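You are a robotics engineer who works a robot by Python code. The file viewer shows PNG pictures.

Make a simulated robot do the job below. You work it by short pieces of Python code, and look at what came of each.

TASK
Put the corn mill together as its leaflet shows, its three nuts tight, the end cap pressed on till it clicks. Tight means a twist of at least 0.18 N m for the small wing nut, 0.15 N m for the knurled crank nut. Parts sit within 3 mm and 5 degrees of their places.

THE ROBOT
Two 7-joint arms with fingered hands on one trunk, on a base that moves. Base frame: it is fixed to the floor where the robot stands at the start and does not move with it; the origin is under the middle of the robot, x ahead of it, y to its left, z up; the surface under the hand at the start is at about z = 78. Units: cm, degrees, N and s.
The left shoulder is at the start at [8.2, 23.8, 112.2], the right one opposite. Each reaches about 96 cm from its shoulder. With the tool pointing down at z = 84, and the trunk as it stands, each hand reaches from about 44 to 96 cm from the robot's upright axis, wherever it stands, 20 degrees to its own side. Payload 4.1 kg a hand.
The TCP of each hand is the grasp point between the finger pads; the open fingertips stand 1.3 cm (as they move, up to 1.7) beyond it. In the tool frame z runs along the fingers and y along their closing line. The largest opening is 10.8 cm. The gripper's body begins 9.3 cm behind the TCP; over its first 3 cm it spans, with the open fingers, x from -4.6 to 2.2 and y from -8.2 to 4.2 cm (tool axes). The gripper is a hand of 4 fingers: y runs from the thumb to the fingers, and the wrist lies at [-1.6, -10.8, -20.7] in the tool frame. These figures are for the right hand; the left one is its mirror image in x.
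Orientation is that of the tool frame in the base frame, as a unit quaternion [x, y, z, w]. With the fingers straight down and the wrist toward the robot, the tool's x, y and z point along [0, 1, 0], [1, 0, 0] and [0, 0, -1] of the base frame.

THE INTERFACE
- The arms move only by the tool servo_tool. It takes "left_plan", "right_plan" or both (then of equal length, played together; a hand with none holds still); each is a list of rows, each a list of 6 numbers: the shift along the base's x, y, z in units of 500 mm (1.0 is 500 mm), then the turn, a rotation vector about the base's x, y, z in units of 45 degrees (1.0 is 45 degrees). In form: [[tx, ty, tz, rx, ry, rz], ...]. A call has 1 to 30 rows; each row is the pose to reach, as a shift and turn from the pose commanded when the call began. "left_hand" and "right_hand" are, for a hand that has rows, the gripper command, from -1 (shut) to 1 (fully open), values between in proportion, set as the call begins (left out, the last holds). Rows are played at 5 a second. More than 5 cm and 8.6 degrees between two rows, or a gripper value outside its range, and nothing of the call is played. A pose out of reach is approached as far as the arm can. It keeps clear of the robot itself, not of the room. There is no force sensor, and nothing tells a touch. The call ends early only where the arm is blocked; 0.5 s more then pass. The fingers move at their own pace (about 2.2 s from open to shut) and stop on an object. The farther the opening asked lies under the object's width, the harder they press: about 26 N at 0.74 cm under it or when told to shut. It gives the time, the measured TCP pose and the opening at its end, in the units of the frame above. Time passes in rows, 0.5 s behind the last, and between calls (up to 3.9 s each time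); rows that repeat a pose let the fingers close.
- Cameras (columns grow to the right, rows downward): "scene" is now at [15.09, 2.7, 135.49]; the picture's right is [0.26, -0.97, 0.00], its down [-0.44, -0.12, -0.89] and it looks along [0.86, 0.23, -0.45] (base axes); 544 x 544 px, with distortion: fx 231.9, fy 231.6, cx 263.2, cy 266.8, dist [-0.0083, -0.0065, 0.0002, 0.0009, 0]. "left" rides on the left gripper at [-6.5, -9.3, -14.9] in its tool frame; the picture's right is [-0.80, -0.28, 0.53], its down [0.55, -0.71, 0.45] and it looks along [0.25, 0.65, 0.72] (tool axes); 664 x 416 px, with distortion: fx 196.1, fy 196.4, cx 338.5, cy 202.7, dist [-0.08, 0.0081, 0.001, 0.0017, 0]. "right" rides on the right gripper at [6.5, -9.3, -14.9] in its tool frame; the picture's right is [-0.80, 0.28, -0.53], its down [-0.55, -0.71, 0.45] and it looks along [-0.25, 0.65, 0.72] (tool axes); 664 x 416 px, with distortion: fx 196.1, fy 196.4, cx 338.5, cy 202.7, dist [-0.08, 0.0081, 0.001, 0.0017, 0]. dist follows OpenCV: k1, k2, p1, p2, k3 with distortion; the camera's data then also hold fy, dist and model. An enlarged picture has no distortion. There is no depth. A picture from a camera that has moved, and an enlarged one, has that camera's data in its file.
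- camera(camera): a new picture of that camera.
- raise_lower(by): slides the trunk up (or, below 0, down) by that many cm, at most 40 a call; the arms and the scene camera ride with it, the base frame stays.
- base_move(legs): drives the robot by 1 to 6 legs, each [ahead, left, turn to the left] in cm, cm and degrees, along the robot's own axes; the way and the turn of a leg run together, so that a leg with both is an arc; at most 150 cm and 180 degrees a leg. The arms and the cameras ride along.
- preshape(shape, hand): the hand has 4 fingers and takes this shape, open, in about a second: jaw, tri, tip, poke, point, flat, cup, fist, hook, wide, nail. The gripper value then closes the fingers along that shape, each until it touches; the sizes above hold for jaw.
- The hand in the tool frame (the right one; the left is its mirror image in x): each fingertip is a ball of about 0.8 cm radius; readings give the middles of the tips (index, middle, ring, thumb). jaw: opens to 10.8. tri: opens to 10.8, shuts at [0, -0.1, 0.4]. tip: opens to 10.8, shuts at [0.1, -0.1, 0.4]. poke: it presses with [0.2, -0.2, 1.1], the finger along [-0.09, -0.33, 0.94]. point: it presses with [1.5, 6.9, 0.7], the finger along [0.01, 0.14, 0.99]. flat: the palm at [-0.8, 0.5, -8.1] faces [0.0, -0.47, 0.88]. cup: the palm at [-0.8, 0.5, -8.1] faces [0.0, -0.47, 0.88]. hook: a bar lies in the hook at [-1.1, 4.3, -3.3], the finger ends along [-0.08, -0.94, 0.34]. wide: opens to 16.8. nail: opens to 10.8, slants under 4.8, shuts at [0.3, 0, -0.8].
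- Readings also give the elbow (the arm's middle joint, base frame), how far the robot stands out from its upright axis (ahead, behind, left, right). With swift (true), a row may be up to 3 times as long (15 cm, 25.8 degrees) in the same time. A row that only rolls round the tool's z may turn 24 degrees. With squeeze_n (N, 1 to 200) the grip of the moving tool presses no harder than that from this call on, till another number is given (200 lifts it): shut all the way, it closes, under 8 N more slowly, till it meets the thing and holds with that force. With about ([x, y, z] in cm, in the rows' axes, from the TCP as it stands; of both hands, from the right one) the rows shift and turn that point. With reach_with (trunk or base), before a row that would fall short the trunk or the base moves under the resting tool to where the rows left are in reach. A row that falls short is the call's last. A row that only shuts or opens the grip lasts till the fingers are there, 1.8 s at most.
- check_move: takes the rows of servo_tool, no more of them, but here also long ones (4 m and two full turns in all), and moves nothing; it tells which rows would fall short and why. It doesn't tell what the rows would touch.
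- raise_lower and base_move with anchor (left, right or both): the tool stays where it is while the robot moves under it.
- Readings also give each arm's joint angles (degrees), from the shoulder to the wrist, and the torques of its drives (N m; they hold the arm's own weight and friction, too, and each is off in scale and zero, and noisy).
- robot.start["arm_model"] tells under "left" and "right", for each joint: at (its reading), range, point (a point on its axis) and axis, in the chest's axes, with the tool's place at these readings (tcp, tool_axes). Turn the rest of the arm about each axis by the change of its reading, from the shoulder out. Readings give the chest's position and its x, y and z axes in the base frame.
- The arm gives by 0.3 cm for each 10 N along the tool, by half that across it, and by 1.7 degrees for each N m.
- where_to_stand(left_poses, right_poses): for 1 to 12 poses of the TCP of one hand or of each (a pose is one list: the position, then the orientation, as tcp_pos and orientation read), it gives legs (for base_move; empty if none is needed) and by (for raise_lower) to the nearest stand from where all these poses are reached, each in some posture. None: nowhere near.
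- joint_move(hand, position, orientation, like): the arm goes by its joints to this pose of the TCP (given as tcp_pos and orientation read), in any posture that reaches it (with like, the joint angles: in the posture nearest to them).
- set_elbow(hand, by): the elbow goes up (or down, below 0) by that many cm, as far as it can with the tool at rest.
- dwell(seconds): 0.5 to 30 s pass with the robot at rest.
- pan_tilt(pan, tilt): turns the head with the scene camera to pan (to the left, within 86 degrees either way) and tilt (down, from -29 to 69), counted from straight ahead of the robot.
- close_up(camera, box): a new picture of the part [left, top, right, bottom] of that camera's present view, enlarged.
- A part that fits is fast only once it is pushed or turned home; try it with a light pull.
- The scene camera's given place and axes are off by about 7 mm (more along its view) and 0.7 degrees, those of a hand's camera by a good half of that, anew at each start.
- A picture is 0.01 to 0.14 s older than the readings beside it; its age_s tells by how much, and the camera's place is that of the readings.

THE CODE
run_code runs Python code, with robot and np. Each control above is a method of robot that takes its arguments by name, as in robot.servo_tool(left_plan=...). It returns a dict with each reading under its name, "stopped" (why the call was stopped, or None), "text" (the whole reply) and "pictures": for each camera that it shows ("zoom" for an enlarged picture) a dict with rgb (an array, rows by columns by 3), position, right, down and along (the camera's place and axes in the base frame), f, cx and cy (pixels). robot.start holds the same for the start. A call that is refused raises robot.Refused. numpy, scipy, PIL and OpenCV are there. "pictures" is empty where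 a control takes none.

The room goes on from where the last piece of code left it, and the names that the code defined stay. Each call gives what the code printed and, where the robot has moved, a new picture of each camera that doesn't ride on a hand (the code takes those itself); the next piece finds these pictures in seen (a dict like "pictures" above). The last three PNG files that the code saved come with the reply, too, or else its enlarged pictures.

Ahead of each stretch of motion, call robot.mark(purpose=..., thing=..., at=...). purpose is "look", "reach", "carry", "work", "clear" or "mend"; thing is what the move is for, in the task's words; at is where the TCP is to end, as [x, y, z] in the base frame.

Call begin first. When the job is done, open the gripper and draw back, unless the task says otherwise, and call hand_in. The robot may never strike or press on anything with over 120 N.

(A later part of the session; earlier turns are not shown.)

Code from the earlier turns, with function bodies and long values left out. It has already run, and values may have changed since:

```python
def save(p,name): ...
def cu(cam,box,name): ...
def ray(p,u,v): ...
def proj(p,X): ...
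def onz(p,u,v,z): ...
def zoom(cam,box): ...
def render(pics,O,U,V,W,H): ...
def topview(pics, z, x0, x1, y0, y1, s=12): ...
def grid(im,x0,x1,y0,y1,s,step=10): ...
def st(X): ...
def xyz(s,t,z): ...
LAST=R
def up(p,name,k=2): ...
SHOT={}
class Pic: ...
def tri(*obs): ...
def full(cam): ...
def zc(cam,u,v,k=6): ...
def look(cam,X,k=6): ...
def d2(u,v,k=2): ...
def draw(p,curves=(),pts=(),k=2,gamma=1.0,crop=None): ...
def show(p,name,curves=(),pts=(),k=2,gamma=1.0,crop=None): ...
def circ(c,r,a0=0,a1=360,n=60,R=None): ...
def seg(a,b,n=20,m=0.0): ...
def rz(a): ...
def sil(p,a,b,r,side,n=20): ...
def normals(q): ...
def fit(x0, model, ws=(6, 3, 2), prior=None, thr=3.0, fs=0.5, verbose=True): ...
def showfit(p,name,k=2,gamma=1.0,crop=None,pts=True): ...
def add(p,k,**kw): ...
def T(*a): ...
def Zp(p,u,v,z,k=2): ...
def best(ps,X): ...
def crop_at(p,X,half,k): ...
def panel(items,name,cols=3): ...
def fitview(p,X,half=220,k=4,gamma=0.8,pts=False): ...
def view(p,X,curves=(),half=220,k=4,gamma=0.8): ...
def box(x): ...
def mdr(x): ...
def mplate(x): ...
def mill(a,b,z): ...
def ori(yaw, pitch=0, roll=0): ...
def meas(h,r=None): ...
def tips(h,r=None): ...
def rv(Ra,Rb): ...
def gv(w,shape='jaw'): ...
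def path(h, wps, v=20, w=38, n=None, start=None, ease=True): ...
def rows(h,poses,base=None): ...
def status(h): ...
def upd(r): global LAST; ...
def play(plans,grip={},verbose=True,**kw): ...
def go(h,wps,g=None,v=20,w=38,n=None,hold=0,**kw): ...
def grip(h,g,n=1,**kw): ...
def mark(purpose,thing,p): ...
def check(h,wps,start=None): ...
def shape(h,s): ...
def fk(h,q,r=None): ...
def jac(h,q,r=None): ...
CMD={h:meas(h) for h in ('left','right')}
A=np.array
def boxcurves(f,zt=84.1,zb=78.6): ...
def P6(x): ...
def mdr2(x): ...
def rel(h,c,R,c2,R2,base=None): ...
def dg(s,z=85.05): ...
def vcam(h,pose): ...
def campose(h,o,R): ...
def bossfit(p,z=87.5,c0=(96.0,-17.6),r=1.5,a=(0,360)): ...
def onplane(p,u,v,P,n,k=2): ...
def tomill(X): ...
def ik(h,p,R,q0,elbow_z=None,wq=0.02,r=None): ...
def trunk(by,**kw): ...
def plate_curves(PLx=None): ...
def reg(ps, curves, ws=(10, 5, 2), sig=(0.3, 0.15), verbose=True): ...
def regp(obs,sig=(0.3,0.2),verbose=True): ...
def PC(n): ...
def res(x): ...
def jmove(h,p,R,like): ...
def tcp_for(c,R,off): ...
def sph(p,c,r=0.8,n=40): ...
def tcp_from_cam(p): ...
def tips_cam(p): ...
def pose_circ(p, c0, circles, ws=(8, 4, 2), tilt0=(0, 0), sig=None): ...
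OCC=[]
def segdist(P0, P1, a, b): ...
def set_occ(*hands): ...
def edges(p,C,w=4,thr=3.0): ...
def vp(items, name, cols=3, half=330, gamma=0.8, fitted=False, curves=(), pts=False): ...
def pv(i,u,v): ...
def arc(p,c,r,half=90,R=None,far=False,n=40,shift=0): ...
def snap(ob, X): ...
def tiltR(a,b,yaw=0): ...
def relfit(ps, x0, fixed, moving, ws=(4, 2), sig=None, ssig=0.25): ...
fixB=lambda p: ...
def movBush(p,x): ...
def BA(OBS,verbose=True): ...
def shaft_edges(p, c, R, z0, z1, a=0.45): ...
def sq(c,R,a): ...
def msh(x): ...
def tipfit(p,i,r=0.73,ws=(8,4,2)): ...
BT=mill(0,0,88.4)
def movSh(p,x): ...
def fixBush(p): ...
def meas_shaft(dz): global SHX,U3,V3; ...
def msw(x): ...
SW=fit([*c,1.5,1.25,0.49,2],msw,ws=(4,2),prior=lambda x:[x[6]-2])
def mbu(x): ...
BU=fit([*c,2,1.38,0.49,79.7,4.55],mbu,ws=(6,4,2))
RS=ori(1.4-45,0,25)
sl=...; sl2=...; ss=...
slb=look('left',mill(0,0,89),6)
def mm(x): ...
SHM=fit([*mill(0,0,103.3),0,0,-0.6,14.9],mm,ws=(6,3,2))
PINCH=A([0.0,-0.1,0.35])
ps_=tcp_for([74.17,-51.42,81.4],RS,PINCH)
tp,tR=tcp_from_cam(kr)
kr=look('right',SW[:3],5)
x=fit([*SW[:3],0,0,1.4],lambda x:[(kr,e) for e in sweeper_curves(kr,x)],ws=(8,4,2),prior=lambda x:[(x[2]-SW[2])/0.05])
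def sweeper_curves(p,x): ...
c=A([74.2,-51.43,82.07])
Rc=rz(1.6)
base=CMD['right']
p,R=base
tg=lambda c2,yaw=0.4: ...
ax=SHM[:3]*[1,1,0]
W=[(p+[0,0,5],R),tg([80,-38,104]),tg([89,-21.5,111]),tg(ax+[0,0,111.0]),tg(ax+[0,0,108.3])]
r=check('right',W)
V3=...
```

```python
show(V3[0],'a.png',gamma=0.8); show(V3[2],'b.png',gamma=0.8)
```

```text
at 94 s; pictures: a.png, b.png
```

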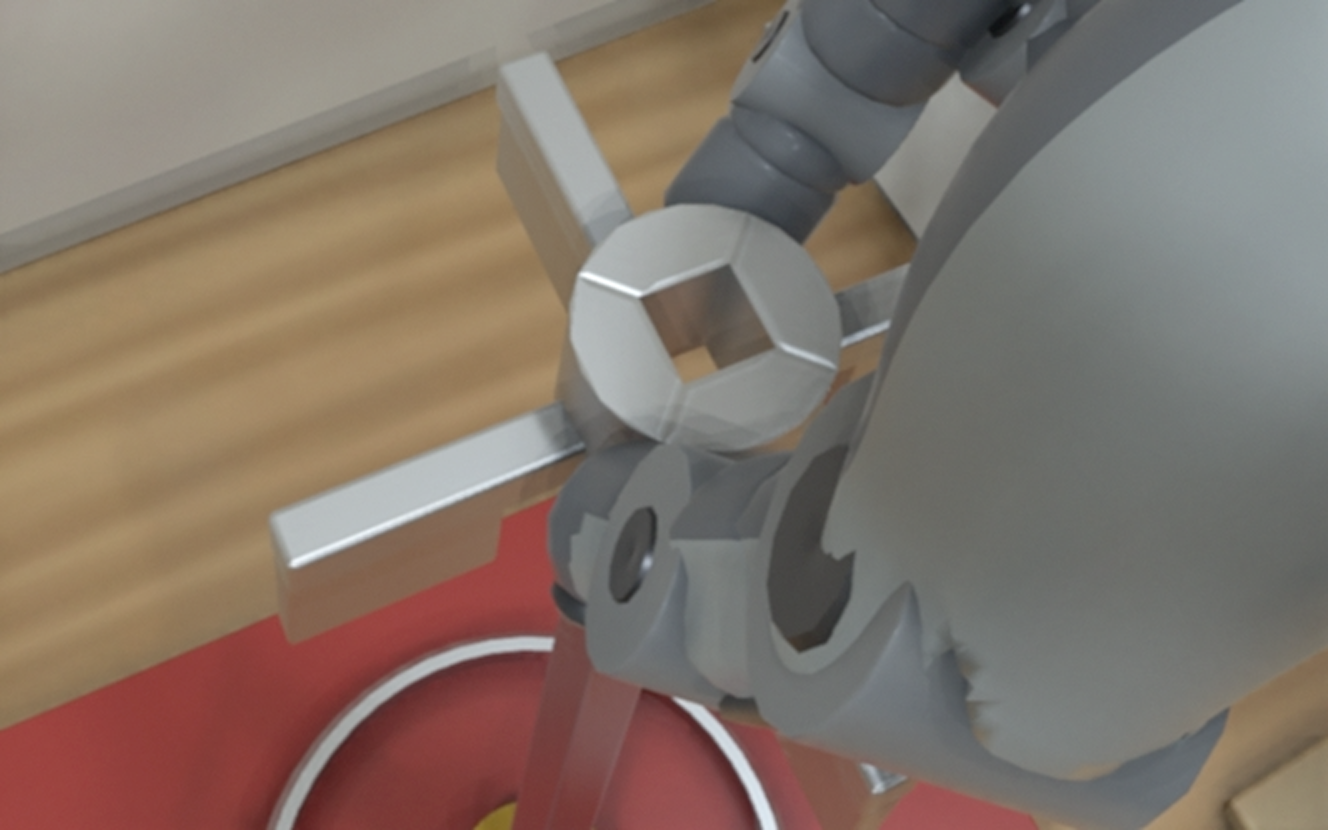

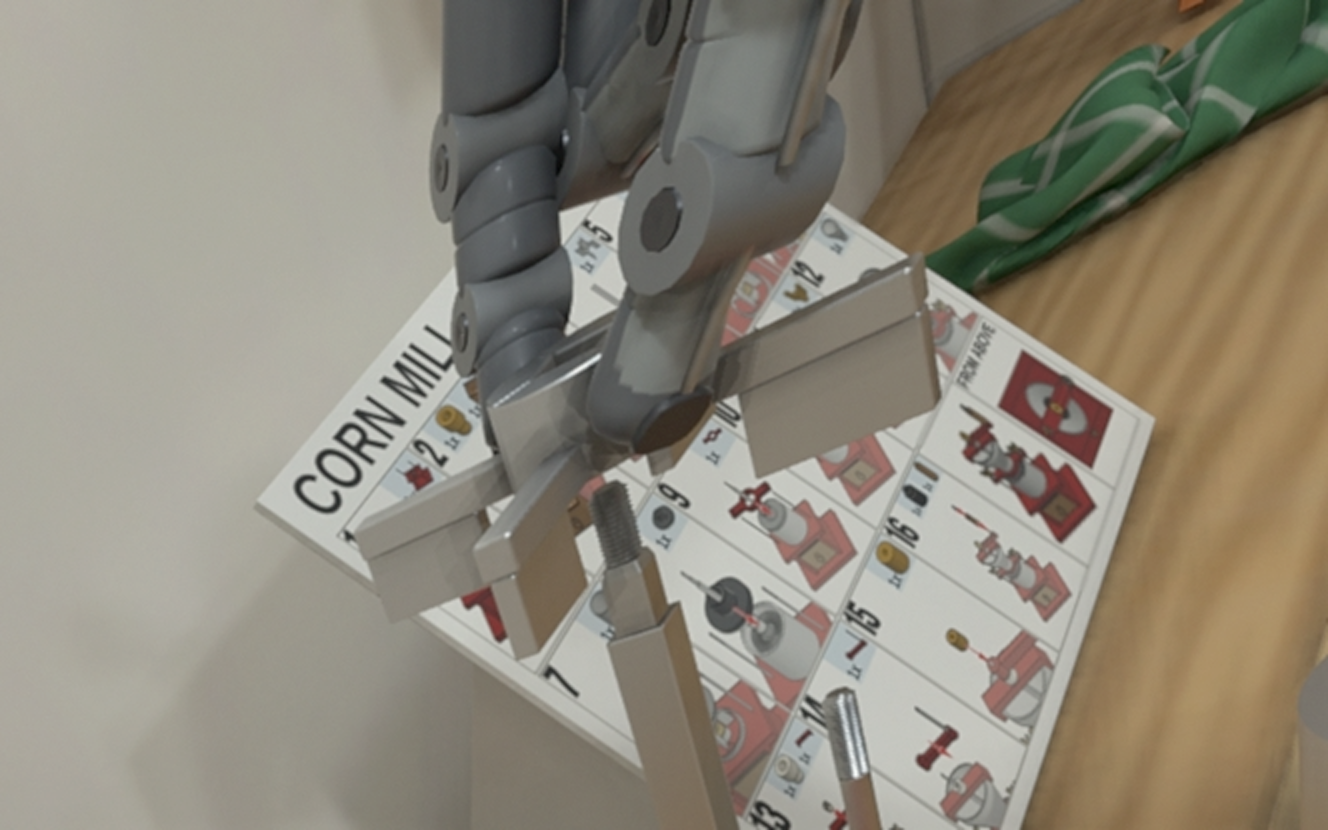

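```python
rbase=look('right',mill(0,0,90),4); ltop=look('left',ax+[0,0,106],6); set_occ('right')
SHc=SHM[:3].copy(); SHR=tiltR(*SHM[3:6])
x=fit([0,0],lambda x:[(ss,arc(ss,A([BT[0],BT[1],x[0]+86.95]),4.75+x[1],120)),(slb,arc(slb,A([BT[0],BT[1],x[0]+86.95]),4.75+x[1],60))],ws=(8,4,2)) 
def fixShaft(p):
    if p is rbase: return [arc(p,BT,1.39,120)]+shaft_edges(p,SHc,SHR,-13,-5)
    if p is V3[0]: return []
    return shaft_edges(p,SHc,SHR,-3,-.2)+[sq(SHc,SHR,.44)[i] for i in (2,3)]+[sil(p,SHc+[0,0,1.5],SHc+[0,0,2.5],.3,s,10) for s in (1,-1)]
def movSw(p,x):
    if p is rbase: return []
    if p is V3[0]: return sweeper_curves(p,x)
    c=A(x[:3]); R=tiltR(*x[3:6]); P=lambda *v:c+R@A(v); h=x[6]
    return [seg(P(2.2,-.26,-1.17),P(4.0,-.26,-1.17),10),seg(P(-2.4,-.26,-1.17),P(-4.0,-.26,-1.17),10),seg(P(-2.0,.26,-h),P(-4.0,.26,-h),10),seg(P(2.9,.26,-h),P(4.0,.26,-h),10),
            seg(P(4.15,.26,-1.3),P(4.15,.26,-h+.1),10),seg(P(-4.15,-.26,-1.3),P(-4.15,-.26,-h+.1),10),seg(P(.26,4.15,-1.3),P(.26,4.15,-1.8),6)]
lw=V3[2]
for p in (rbase,lw): relfit([p],[0],fixShaft,lambda p,x:[],ws=(8,4,2),sig=[1])
c,e=tri((V3[0],*d2(707,324)),(lw,*d2(575,385))); print(c,e)
x=relfit([V3[0],rbase,lw],[c[0],c[1],108.3,0,0,0.4,3.4],fixShaft,movSw,ws=(8,5,3,2),ssig=0.1); SWX=x
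R=tiltR(*x[3:6]); print('hub bottom - axis',x[:3]-R[:,2]*1.65-SHc-[0,0,2.72])
vp([(V3[0],x[:3],1.5),(rbase,BT,2),(lw,x[:3]-[0,0,2],2)],'a.png',fitted=True)
```

```text
fit [0.06 0.16] n 77 med px 0.55
fit [ 0.    0.2  -0.16  0.07] n 93 med px 0.76
fit [ 0.   -0.07  0.14  0.04] n 98 med px 0.14
[ 96.24 -18.22 107.83] [0.05, 0.05]
fit [ 96.01 -17.99 108.45  -0.09  -0.01  -1.41   3.31   0.04  -0.12  -0.07   0.16  -0.17   0.07] n 374 med px 0.43
hub bottom - axis [ 0.04 -0.25  0.7 ]
at 94 s; pictures: a.png
```

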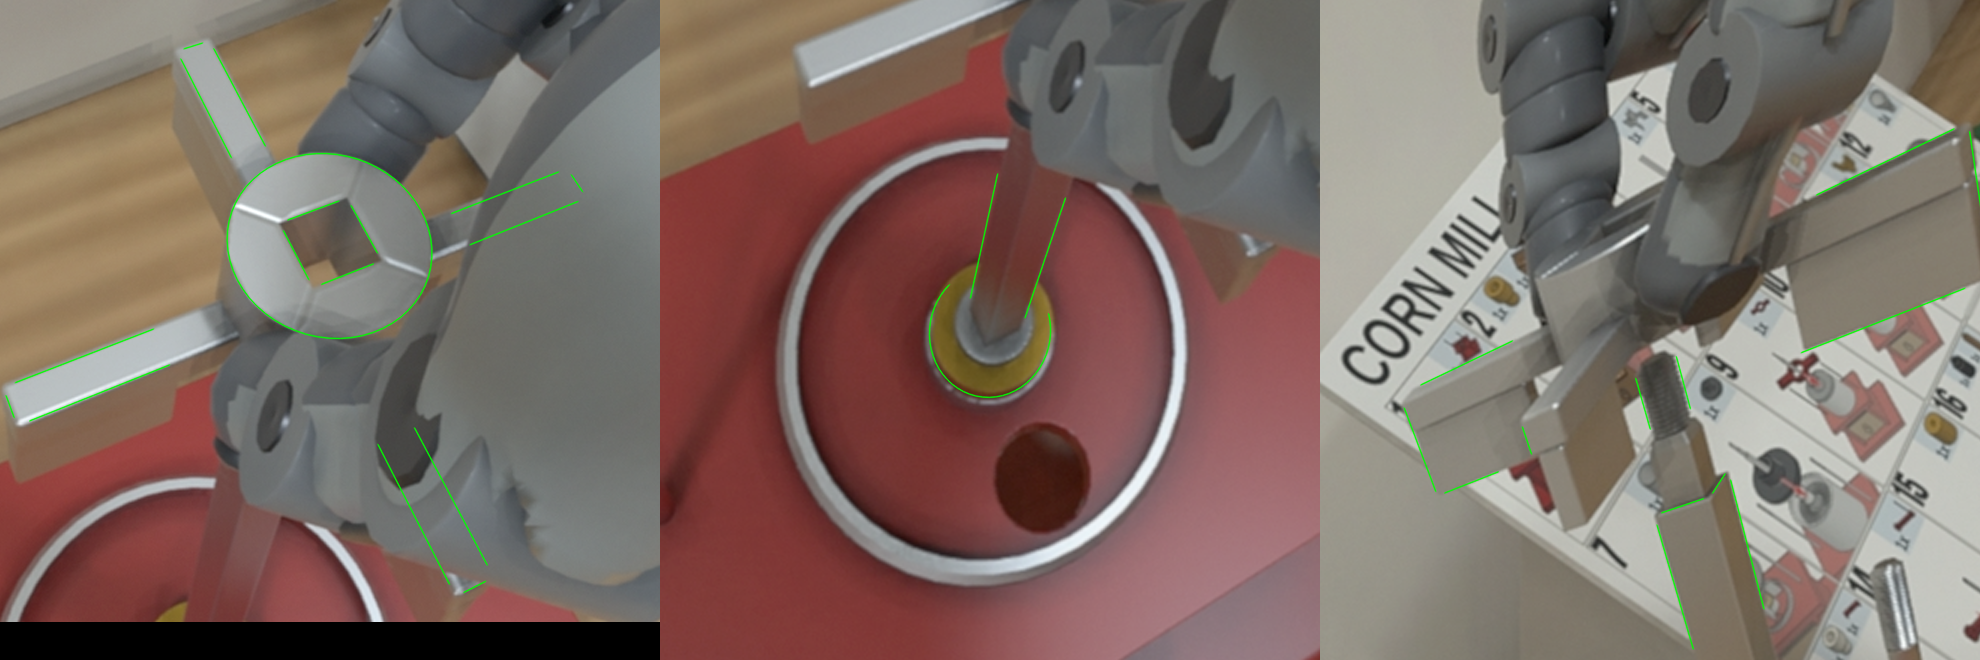

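```python
c=SWX[:3]+[-0.05,0.06,0]; Rc=tiltR(*SWX[3:6]); base=CMD['right']
tg=lambda z,d=(0,0): rel('right',c,Rc,ax+[d[0],d[1],z],rz(0.4),base)
mark('work','sweeper',mill(0,0,92))
go('right',[tg(108.0),tg(106.5)],v=2.2,w=10)
def sweep_shot(z):
    global V3,rbase,lw,SWX
    X=ax+[0,0,z]; V3=[look('right',X,5)]; lw=look('left',X-[0,0,1.5],4); set_occ('right')
sweep_shot(106.5)
r6=look('right',ax+[0,0,106.2],6); show(r6,'a.png',k=3,gamma=0.8,crop=[600,250,1400,1000]); show(lw,'b.png',k=1,gamma=0.8)
```

```text
right t96.2 tcp [ 95.92 -17.72 106.02] err [0.   0.   0.02] rot err [-0.41  0.23  0.19] w 2.3 q [81.2, 33.7, -73.8, 102.2, 42.9, -93.8, 134.6] stopped None
at 96 s; pictures: scene, a.png, b.png
```

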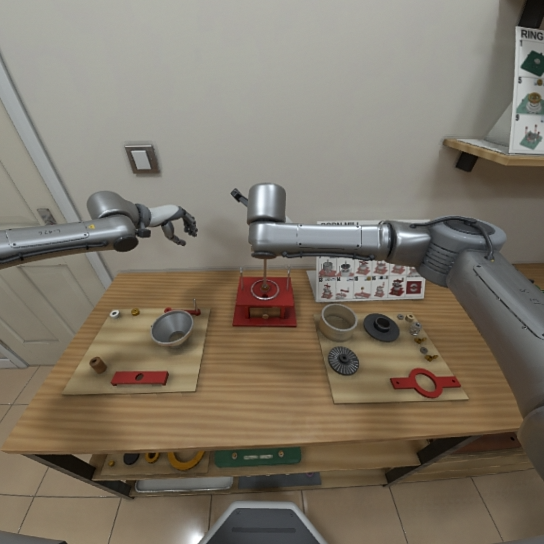

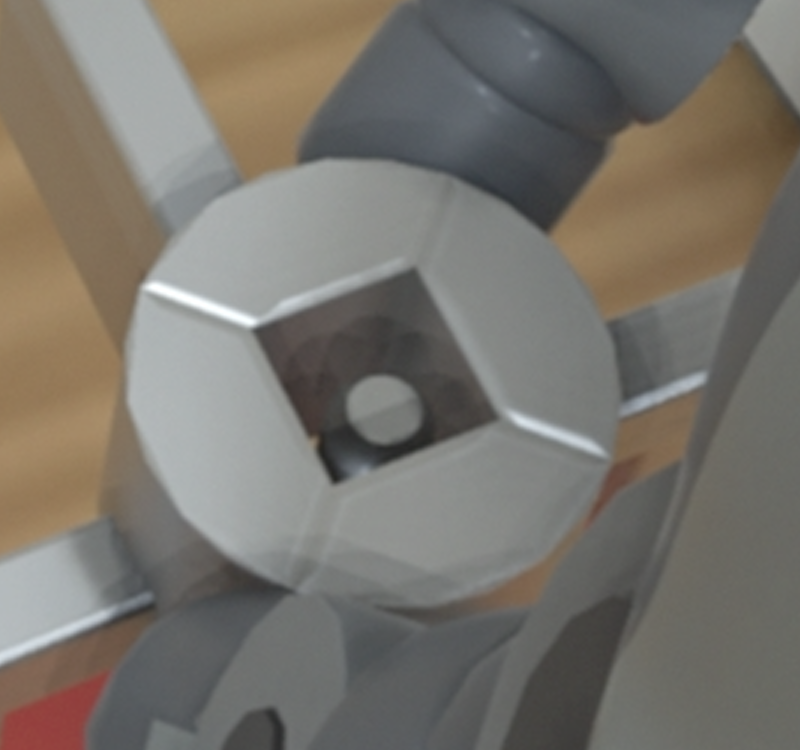

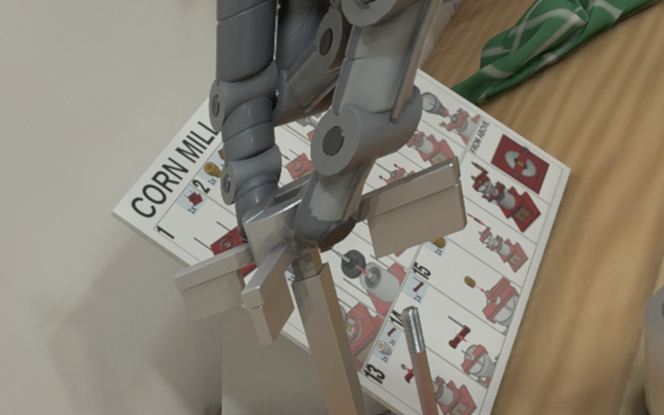

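```python
TIPH=2.72
def fixTop(p):
    if p.cam=='right': return [circ(SHc+[0,0,TIPH],0.19,n=30)]
    return shaft_edges(p,SHc,SHR,-4,-.2)+[sq(SHc,SHR,.44)[i] for i in (2,3)]
def movSw(p,x):
    if p.cam=='right': return sweeper_curves(p,x)
    c=A(x[:3]); R=tiltR(*x[3:6]); P=lambda *v:c+R@A(v); h=3.31
    return [seg(P(2.2,-.26,-1.17),P(4.0,-.26,-1.17),10),seg(P(-2.4,-.26,-1.17),P(-4.0,-.26,-1.17),10),seg(P(-2.0,.26,-h),P(-4.0,.26,-h),10),seg(P(2.9,.26,-h),P(4.0,.26,-h),10),
            seg(P(4.15,.26,-1.3),P(4.15,.26,-h+.1),10),seg(P(-4.15,-.26,-1.3),P(-4.15,-.26,-h+.1),10),seg(P(.26,4.15,-1.3),P(.26,4.15,-1.8),6)]
print(snap((r6,*d2(600+384,250+410,3)),SHc+[0,0,TIPH]))
relfit([lw],[0],fixTop,lambda p,x:[],ws=(8,4,2),sig=[1])
x=relfit([V3[0],lw],[*ax[:2],106.45,0,0,0.4],fixTop,movSw,ws=(8,5,3,2),ssig=0.1); SWX=x
R=tiltR(*x[3:6]); print('hub bottom - shoulder',x[:3]-R[:,2]*1.65-SHc)
vp([(V3[0],x[:3],3),(lw,x[:3]-[0,0,2],2)],'a.png',fitted=True)
```

```text
[ 0.13 -0.11  0.09]
fit [ 0.   -0.05  0.08  0.04] n 71 med px 0.09
fit [ 96.02 -17.64 106.49  -0.16  -0.12   0.84  -0.03   0.01  -0.     0.12  -0.11   0.1 ] n 291 med px 0.27
hub bottom - shoulder [0.05 0.09 1.46]
at 96 s; pictures: a.png
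```

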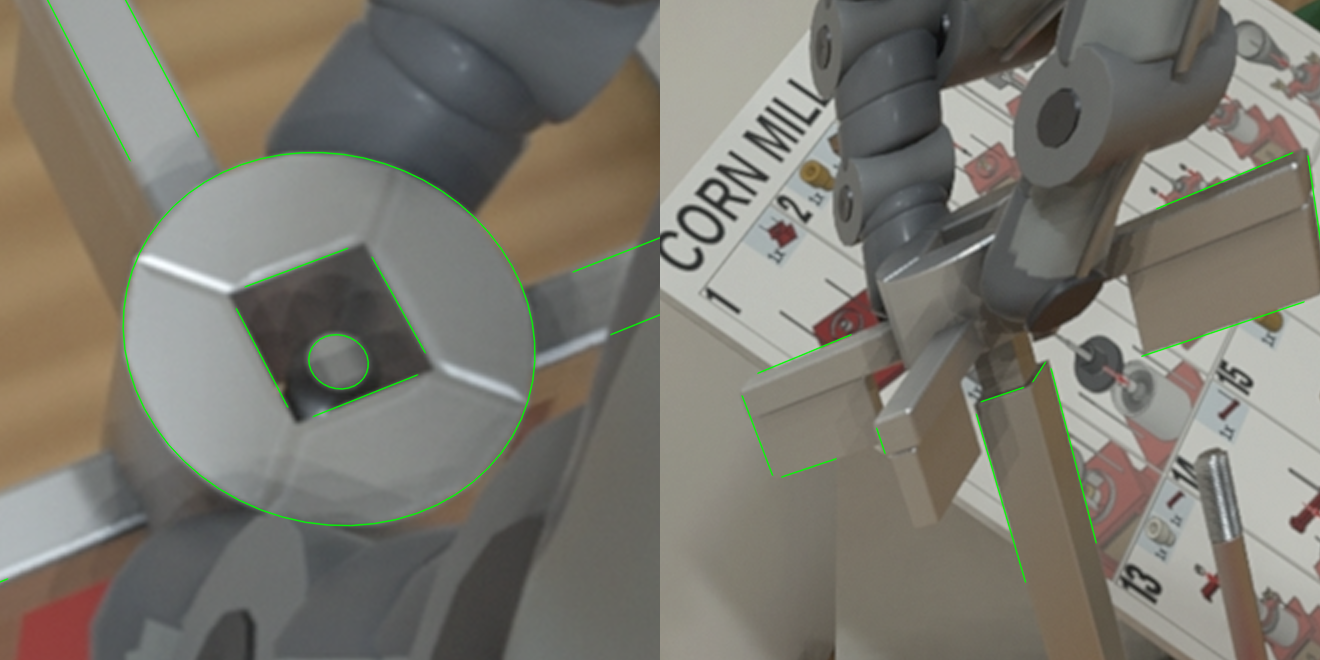

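```python
p,R=CMD['right']
go('right',[(p+[-0.05,-0.09,-0.3],R),(p+[-0.05,-0.09,-1.25],R)],v=2)
def sweep_fit(z):
    global SWX,r6,lw
    X=ax+[0,0,z]; r6=look('right',X,5); lw=look('left',X-[0,0,1.5],4); set_occ('right')
    relfit([r6],[0],fixTop,lambda p,x:[],ws=(12,6,3,2),sig=[1]); relfit([lw],[0],fixTop,lambda p,x:[],ws=(8,4,2),sig=[1])
    x=relfit([r6,lw],[*ax[:2],z,0,0,0.4],fixTop,movSw,ws=(8,5,3,2),ssig=0.1); SWX=x
    R=tiltR(*x[3:6]); print('hub bottom - shoulder',x[:3]-R[:,2]*1.65-SHc)
    vp([(r6,x[:3],3),(lw,x[:3]-[0,0,2],2)],'a.png',fitted=True)
sweep_fit(105.24)
```

```text
right t97.5 tcp [ 95.9  -17.84 104.63] err [ 0.02 -0.04 -0.12] rot err [-0.41  0.23  0.19] w 2.3 q [80.8, 33.7, -75.1, 102.2, 42.4, -92.9, 135.5] stopped None
fit [ 0.    0.08 -0.18 -0.37] n 27 med px 0.40
fit [ 0.   -0.11  0.25 -0.11] n 53 med px 0.21
fit [ 96.02 -17.73 105.02  -1.06  -0.14   1.22  -0.01  -0.01  -0.2    0.2   -0.28  -0.62] n 195 med px 0.36
hub bottom - shoulder [ 0.05 -0.02 -0.  ]
at 98 s; pictures: scene, a.png
```

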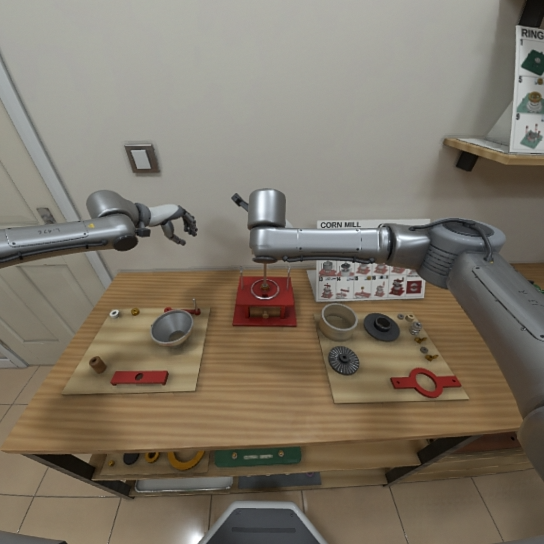

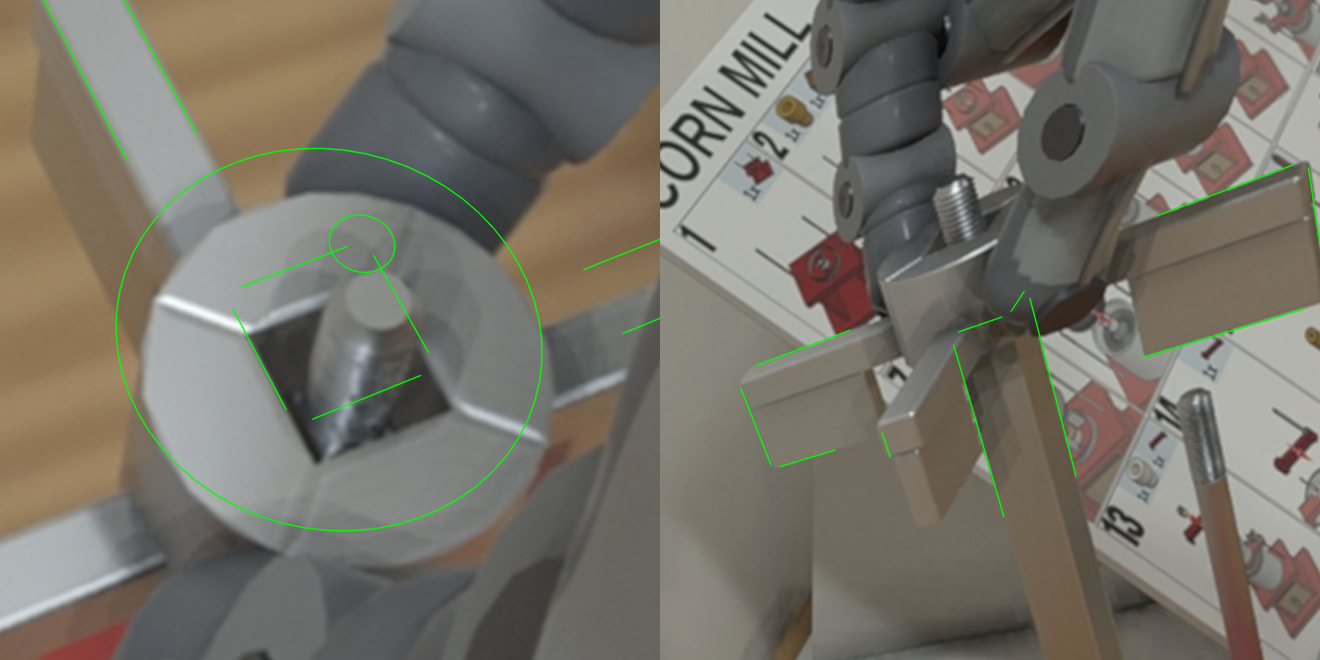

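```python
tipob=pv(0,378,299); holeob=pv(0,348,372)
for p in (r6,lw): SHOT.pop(p.shot,None)
snap(tipob,SHc+[0,0,TIPH])
def fixTop(p):
    if p.cam=='right': return [circ(SHc+[0,0,TIPH],0.19,n=30)]
    return shaft_edges(p,SHc,SHR,-5,-1)+[sil(p,SHc+[0,0,2.15],SHc+[0,0,2.55],.3,s,8) for s in (1,-1)]+[arc(p,SHc+[0,0,TIPH],0.19,70,far=True,n=12)]
_o=list(OCC); OCC.clear(); relfit([lw],[0],fixTop,lambda p,x:[],ws=(5,3,2),sig=[1]); OCC.extend(_o[:-4]+_o[-4:][:0])
c=holeob[0].onz(*holeob[1:],105.15); print(c)
set_occ('right')
x=relfit([r6,lw],[*c,0,0,0.8],fixTop,movSw,ws=(4,3,2),ssig=0.1); SWX=x
R=tiltR(*x[3:6]); print('hub bottom - shoulder',x[:3]-R[:,2]*1.65-SHc)
vp([(r6,x[:3],3),(lw,x[:3]-[0,0,2],2)],'a.png',fitted=True)
```

```text
fit [ 0.   -0.11  0.23  0.18] n 80 med px 0.25
[ 96.01 -17.71 105.15]
fit [ 95.95 -17.66 105.29  -0.25  -1.17   1.06  -0.01  -0.03   0.1    0.14   0.02   0.3 ] n 280 med px 0.36
hub bottom - shoulder [0.01 0.07 0.26]
at 98 s; pictures: a.png
```

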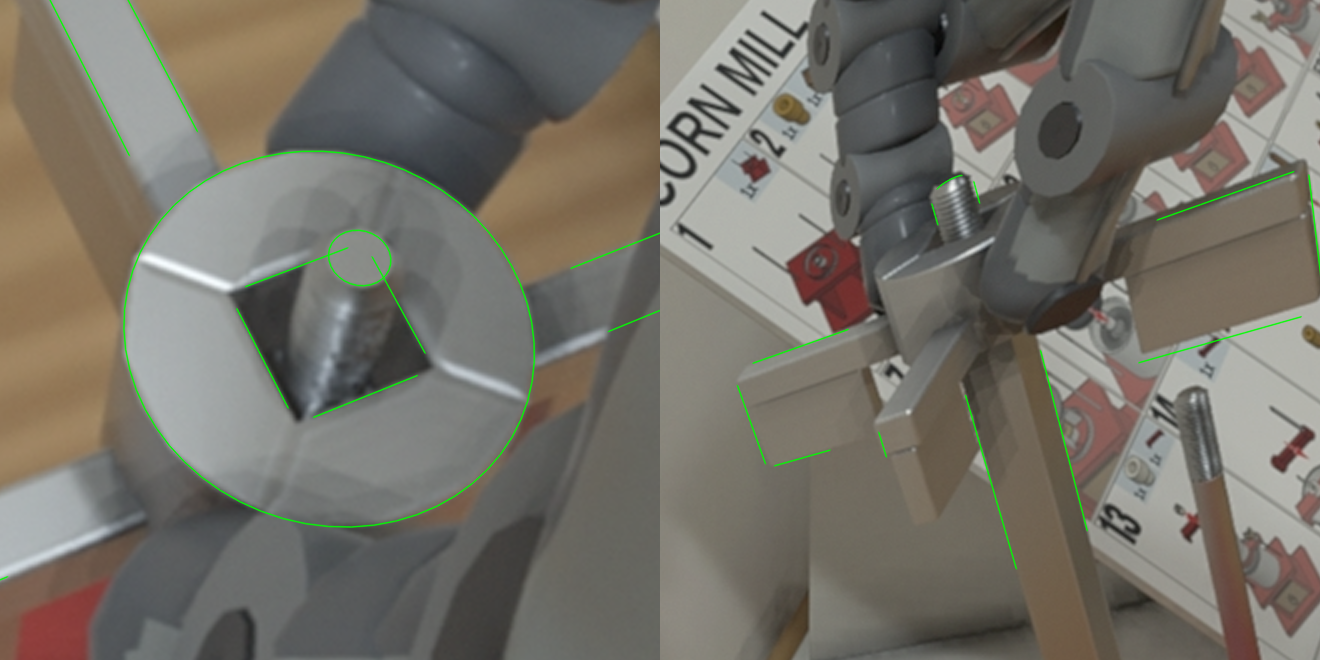

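```python
ref=r6
p,R=CMD['right']
go('right',[(p+[-0.03,-0.04,-0.25],R),(p+[-0.03,-0.04,-0.8],R)],v=1.2)
print(LAST['right_fingertips'])
X=ax+[0,0,104.4]; r6=look('right',X,5); lw=look('left',X-[0,0,1.5],4)
vp([(r6,X,3),(lw,X-[0,0,2],2)],'a.png')
```

```text
right t98.9 tcp [ 95.88 -17.89 103.81] err [ 0.03 -0.04 -0.14] rot err [-0.41  0.23  0.19] w 2.3 q [80.1, 33.6, -75.4, 102.1, 41.5, -92.5, 135.6] stopped None
[[0.13, 1.59, 0.41], [-0.89, -0.23, -6.27], [-2.7, -0.37, -7.09], [-0.06, -2.03, 0.26]]
at 99 s; pictures: scene, a.png
```

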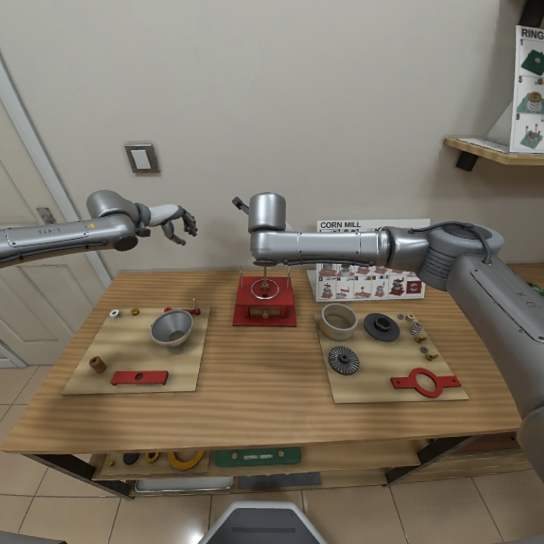

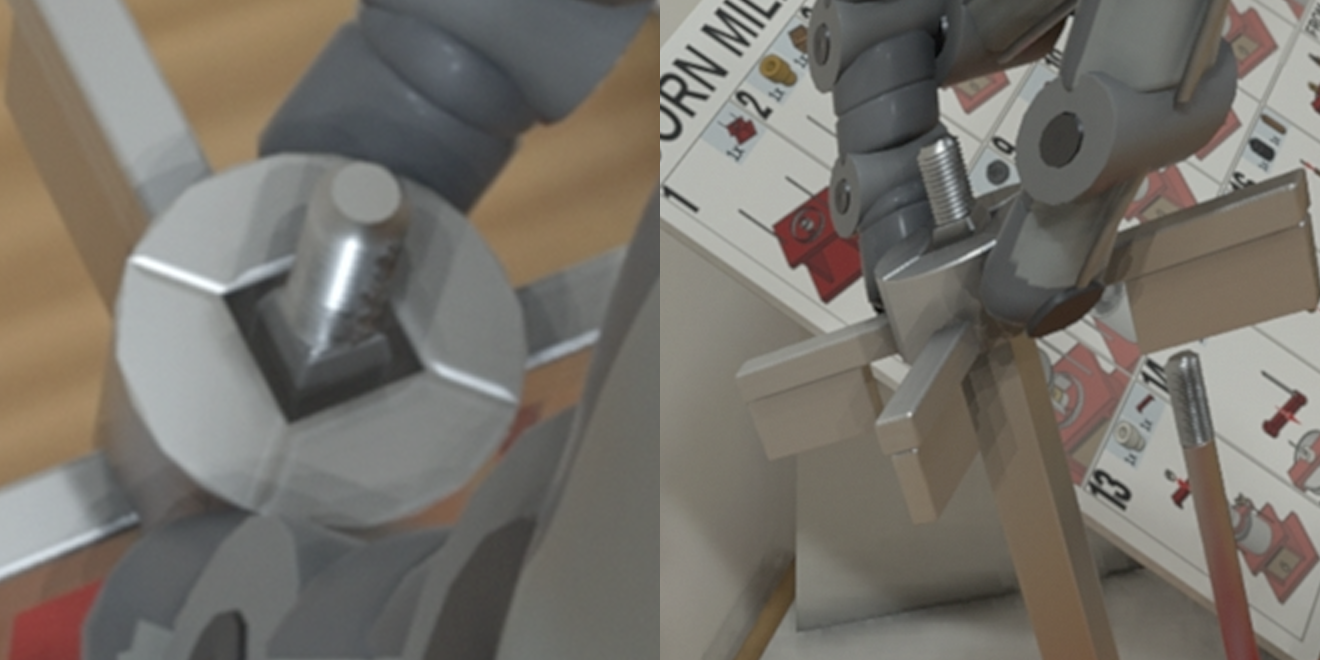

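```python
p,R=CMD['right']
go('right',[(A([p[0],p[1],95.5]),R)],v=6)
X=ax+[0,0,98]; lw=look('left',X,2.2); sw=look('scene',X,5)
panel([draw(lw,k=1.5,gamma=0.8),draw(sw,k=1.2,gamma=0.8)],'a.png')
```

```text
right t101.2 tcp [ 95.79 -17.94  95.52] err [-0.05 -0.09  0.02] rot err [-0.41  0.23  0.19] w 2.3 q [73.9, 31.1, -80.6, 98.9, 34.0, -87.6, 138.8] stopped None
at 101 s; pictures: scene, a.png
```

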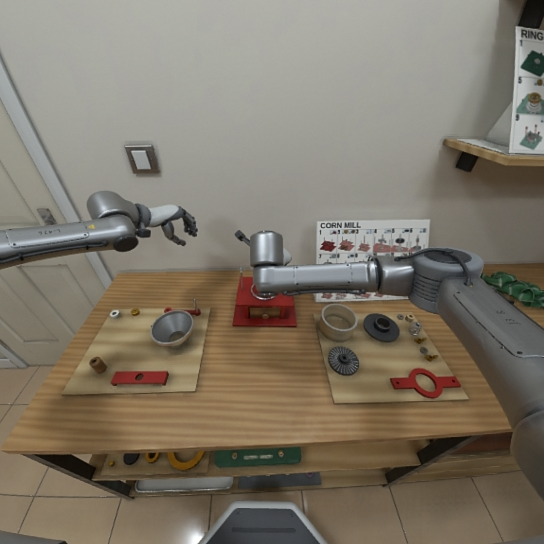

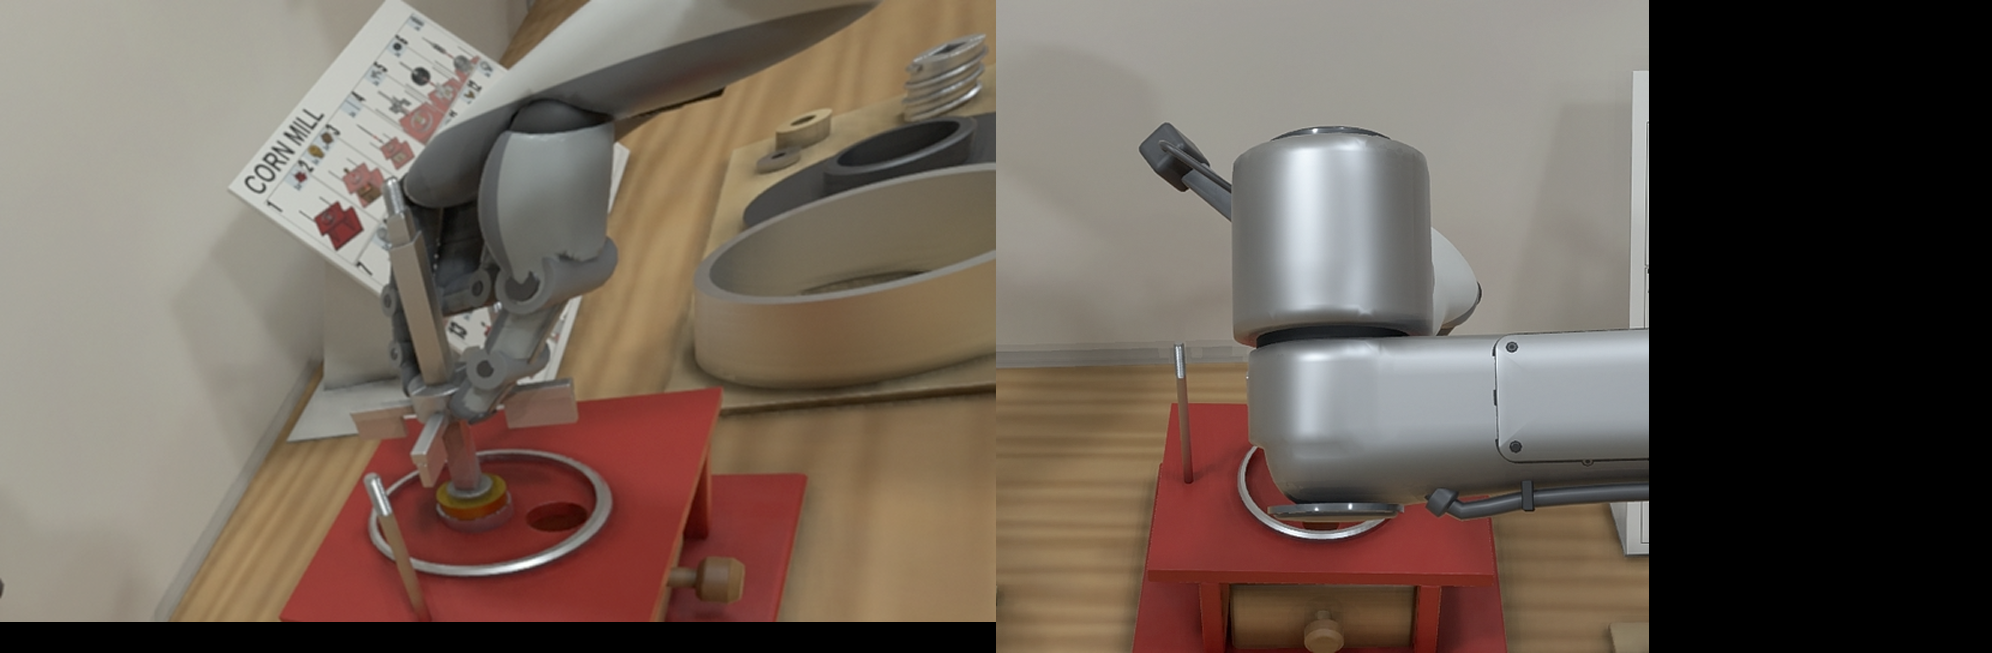

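```python
p,R=CMD['right']
go('right',[(A([p[0]+0.05,p[1]+0.06,90.3]),R)],v=5)
mark('clear','sweeper',p+[-7,-1,4])
grip('right',gv(4.3))
X=ax+[0,0,90]; lw=look('left',X,4); r6=look('right',X,3)
panel([draw(lw,k=1.4,gamma=0.8),draw(r6,k=1.4,gamma=0.8)],'a.png')
```

```text
right t103.1 tcp [ 95.84 -17.78  90.33] err [-0.05  0.01  0.03] rot err [-0.41  0.23  0.19] w 2.24 q [70.4, 28.8, -83.7, 94.8, 29.8, -83.8, 140.4] stopped None
right t104.8 tcp [ 95.87 -17.81  90.3 ] err [-0.02 -0.03  0.  ] rot err [-0.41  0.23  0.19] w 4.23 q [70.3, 28.9, -83.6, 94.9, 29.7, -83.8, 140.4] stopped None
at 105 s; pictures: scene, a.png
```

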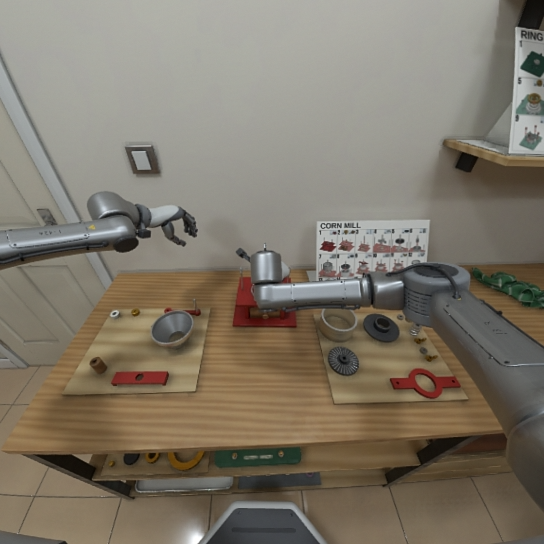

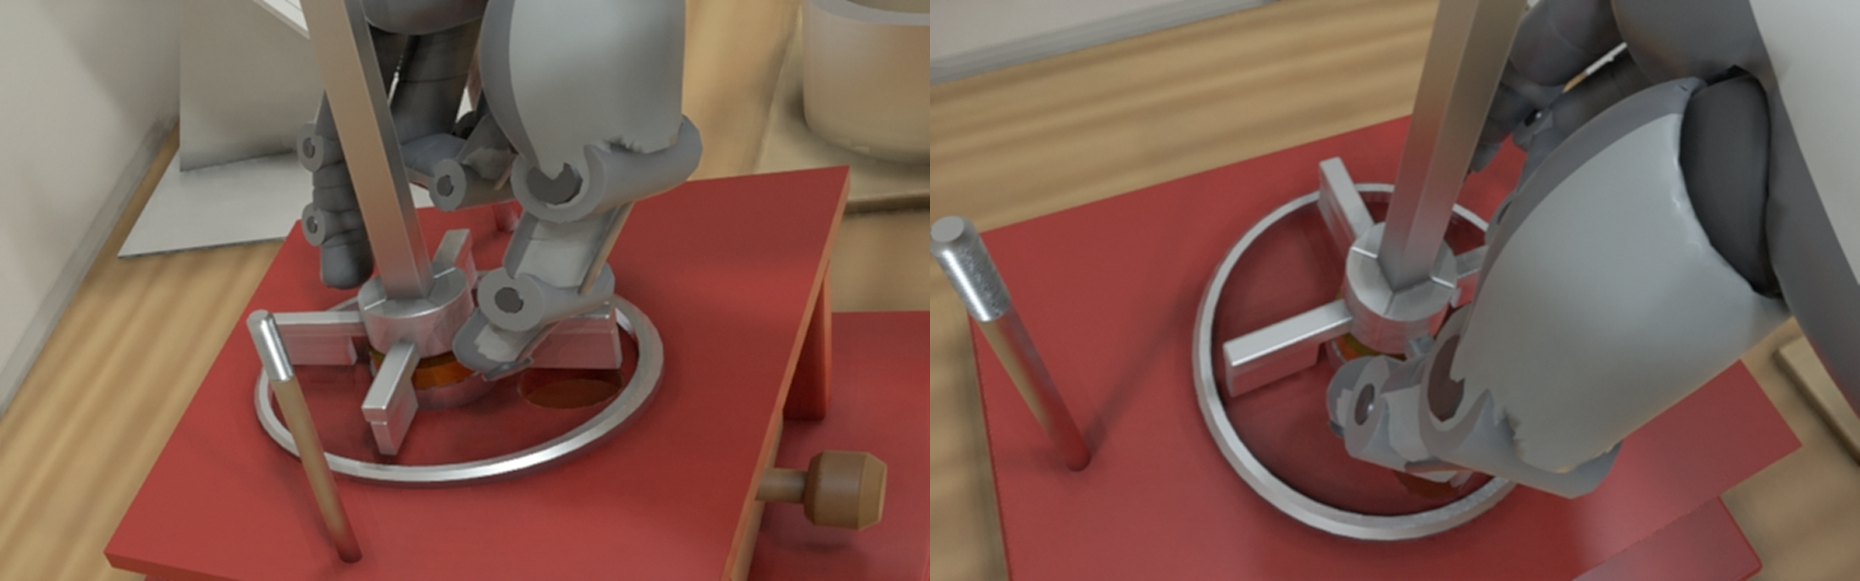

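```python
p,R=CMD['right']
RS=ori(1.4-45,0,25); pb=tcp_for([73.9,-40.93,80.43],RS,A([-0.03,-0.15,0.35]))
W=[(p+[-0.6,0,2],R),(p+[-7,0,4.5],R),(A([80,-26,94]),RS),(pb+[0,0,6],RS),(pb+[0,0,1.6],RS)]
r=check('right',W+[(pb,RS)])
if 'every row' in r['text']:
    mark('reach','lower burr',pb)
    go('right',W,v=14)
    OCC.clear(); ss=look('scene',mill(0,0,97)); sl2=look('left',mill(0,0,104),6); slb=look('left',mill(0,0,90),5)
    def mm(x):
        c=A(x[:3]); R=tiltR(*x[3:6]); out=[(ss,e) for e in shaft_edges(ss,c,R,-10,-.3)]+[(sl2,e) for e in shaft_edges(sl2,c,R,-3.5,-.2)]+[(slb,e) for e in shaft_edges(slb,c,R,-12,-8)]
        out+=[(ss,sq(c,R,.44)[2]),(sl2,sq(c,R,.44)[3]),(sl2,sq(c,R,.44)[2])]
        for p in (ss,slb): out+=[(p,e) for e in sweeper_curves(p,[*(c-R[:,2]*x[6]),x[3],x[4],x[7]])[4:]]
        return out
    x=fit([*SHM[:6],12.95,0.4],mm,ws=(6,3,2)); print('sweeper top',x[2]-x[6]); SHM2=x
    vp([(ss,mill(0,0,92),3),(sl2,SHM[:3],2),(slb,mill(0,0,90),2)],'a.png',fitted=True)
    kr=look('right',BU[:3],5); set_occ('right')
    y=fit(BU[:2],lambda x:[(kr,e) for e in sq(A([*x,BU[2]]),rz(1.4),.48)+[circ([*x,BU[2]],1.29)]],ws=(8,4,2))
    tp,tR=tcp_from_cam(kr); print('tcp',tp,'hub',y); showfit(kr,'b.png',k=1)
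```

```text
6 rows: every row is in reach
right fingertips at the last pose, as now bent (base frame): [[86.7, -12.0, 80.3], [82.3, -13.8, 85.0], [81.3, -15.3, 85.0], [81.1, -10.0, 80.4]]
right t109.2 tcp [ 73.97 -41.16  82.44] err [ 0.05 -0.04  0.08] rot err [-0.04  0.03  0.13] w 4.23 q [45.0, 64.9, -93.4, 133.5, 0.0, -82.7, 152.0] stopped None
fit [ 95.94 -17.68 103.32  -0.26  -0.14   1.12  12.74   0.19] n 465 med px 0.28
sweeper top 90.57721398706171
fit [ 73.75 -40.97] n 67 med px 0.54
tcp [ 74.06 -41.19  82.35] hub [ 73.75 -40.97]
at 109 s; pictures: scene, a.png, b.png
```

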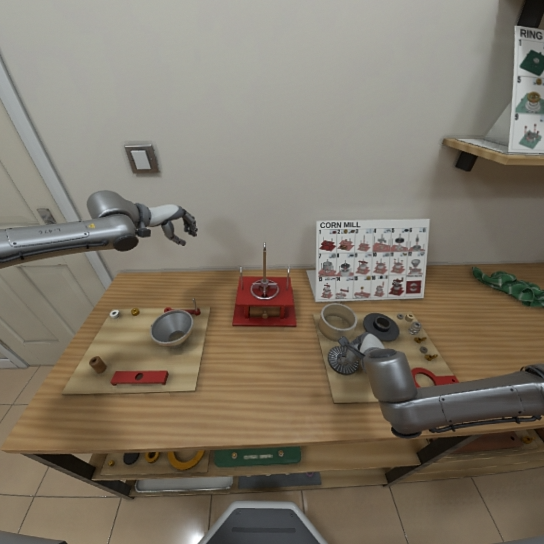

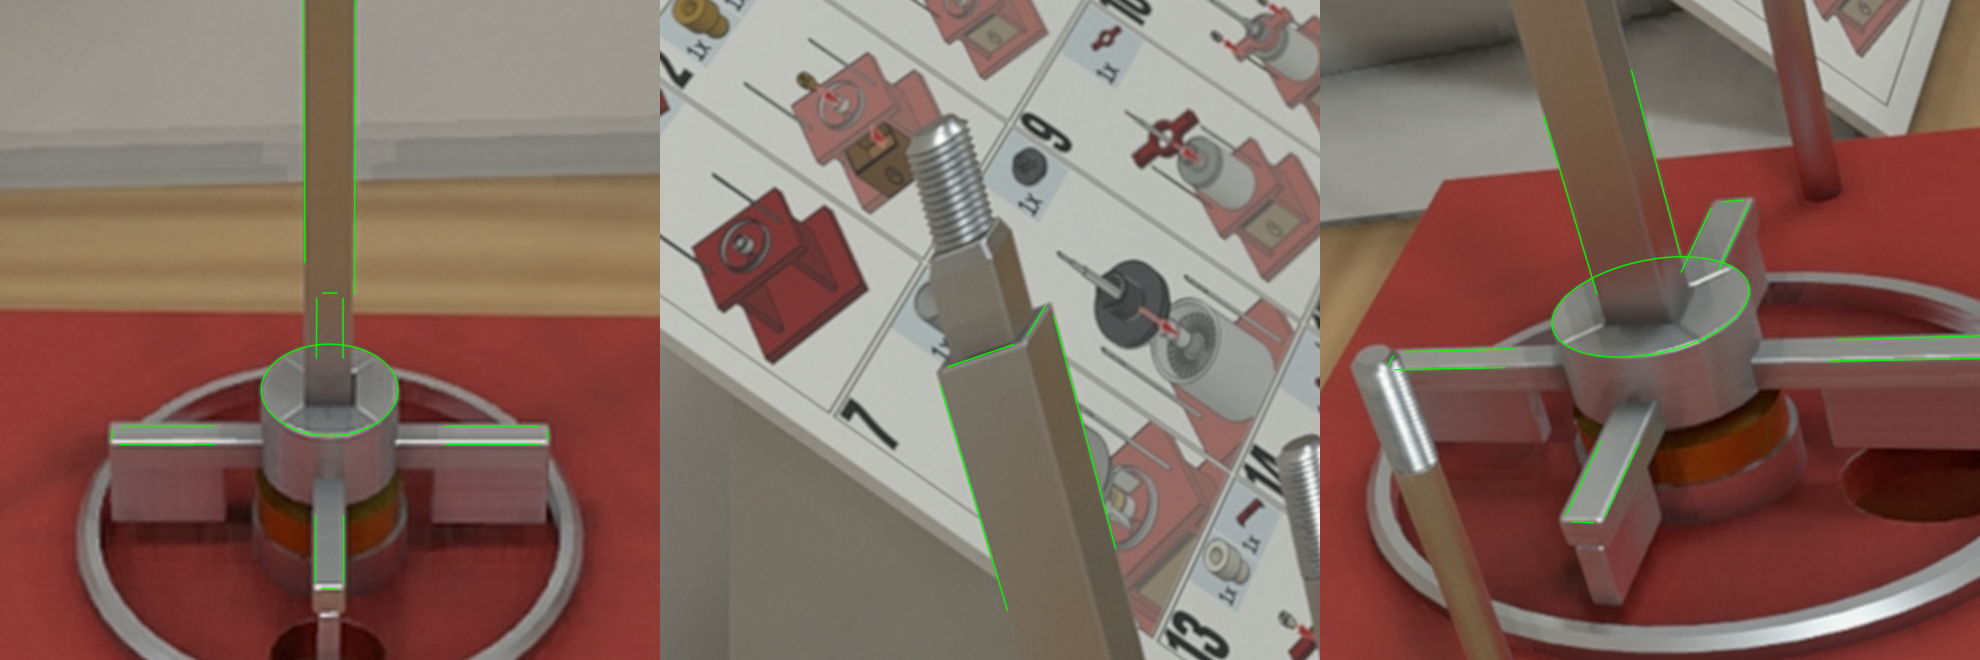

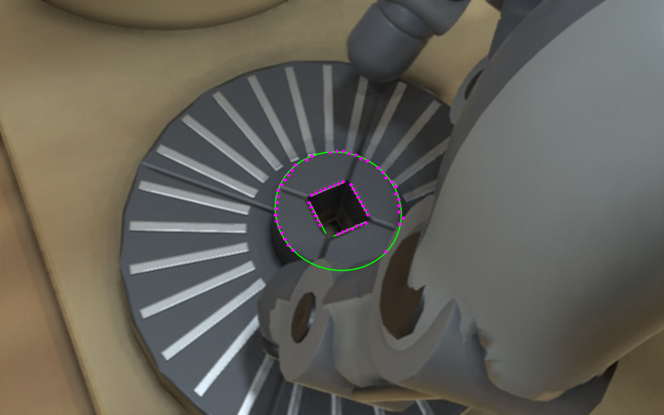

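```python
pb2=pb+[-0.24,0.03,-0.06]
go('right',[(pb2,RS)],v=3)
grip('right',-1,squeeze_n=18); print(LAST['right_fingertips'])
def burr_curves(p,x,far=True):
    c=A(x[:3]); R=tiltR(*x[3:6]); return sq(c,R,.48)+[circ(c,1.29,R=R)]+([arc(p,c-R[:,2]*1.16,4.41,95,R,far=True),arc(p,c-R[:,2]*2.16,4.41,70,R)] if far else [])
kr=look('right',BU[:3],4); set_occ('right')
x=fit([73.78,-40.95,80.78,0,0,1.4],lambda x:[(kr,e) for e in burr_curves(kr,x)],ws=(8,4,2),prior=lambda x:[(x[2]-80.78)/0.05]); BUX=x
tp,tR=tcp_from_cam(kr); print(tR.T@(x[:3]-tp)); showfit(kr,'b.png',k=1.5)
```

```text
right t110.5 tcp [ 73.77 -41.02  81.11] err [0.09 0.07 0.41] rot err [ 0.32 -0.03  0.24] w 4.29 q [43.5, 64.0, -93.5, 131.8, -1.5, -81.6, 152.4] stopped None
right t111.8 tcp [ 73.6  -40.95  81.12] err [-0.08  0.14  0.42] rot err [0.3  0.08 0.25] w 2.7 q [43.5, 64.1, -93.4, 131.9, -1.4, -81.6, 152.4] stopped None
[[-0.01, 2.03, 0.46], [-1.0, -0.35, -5.09], [-2.79, -0.8, -6.02], [-0.18, -2.5, 0.39]]
fit [ 73.96 -40.93  80.64  -0.05  -0.92   1.39] n 118 med px 0.47
[-0.15  0.13  0.53]
at 112 s; pictures: scene, b.png
```

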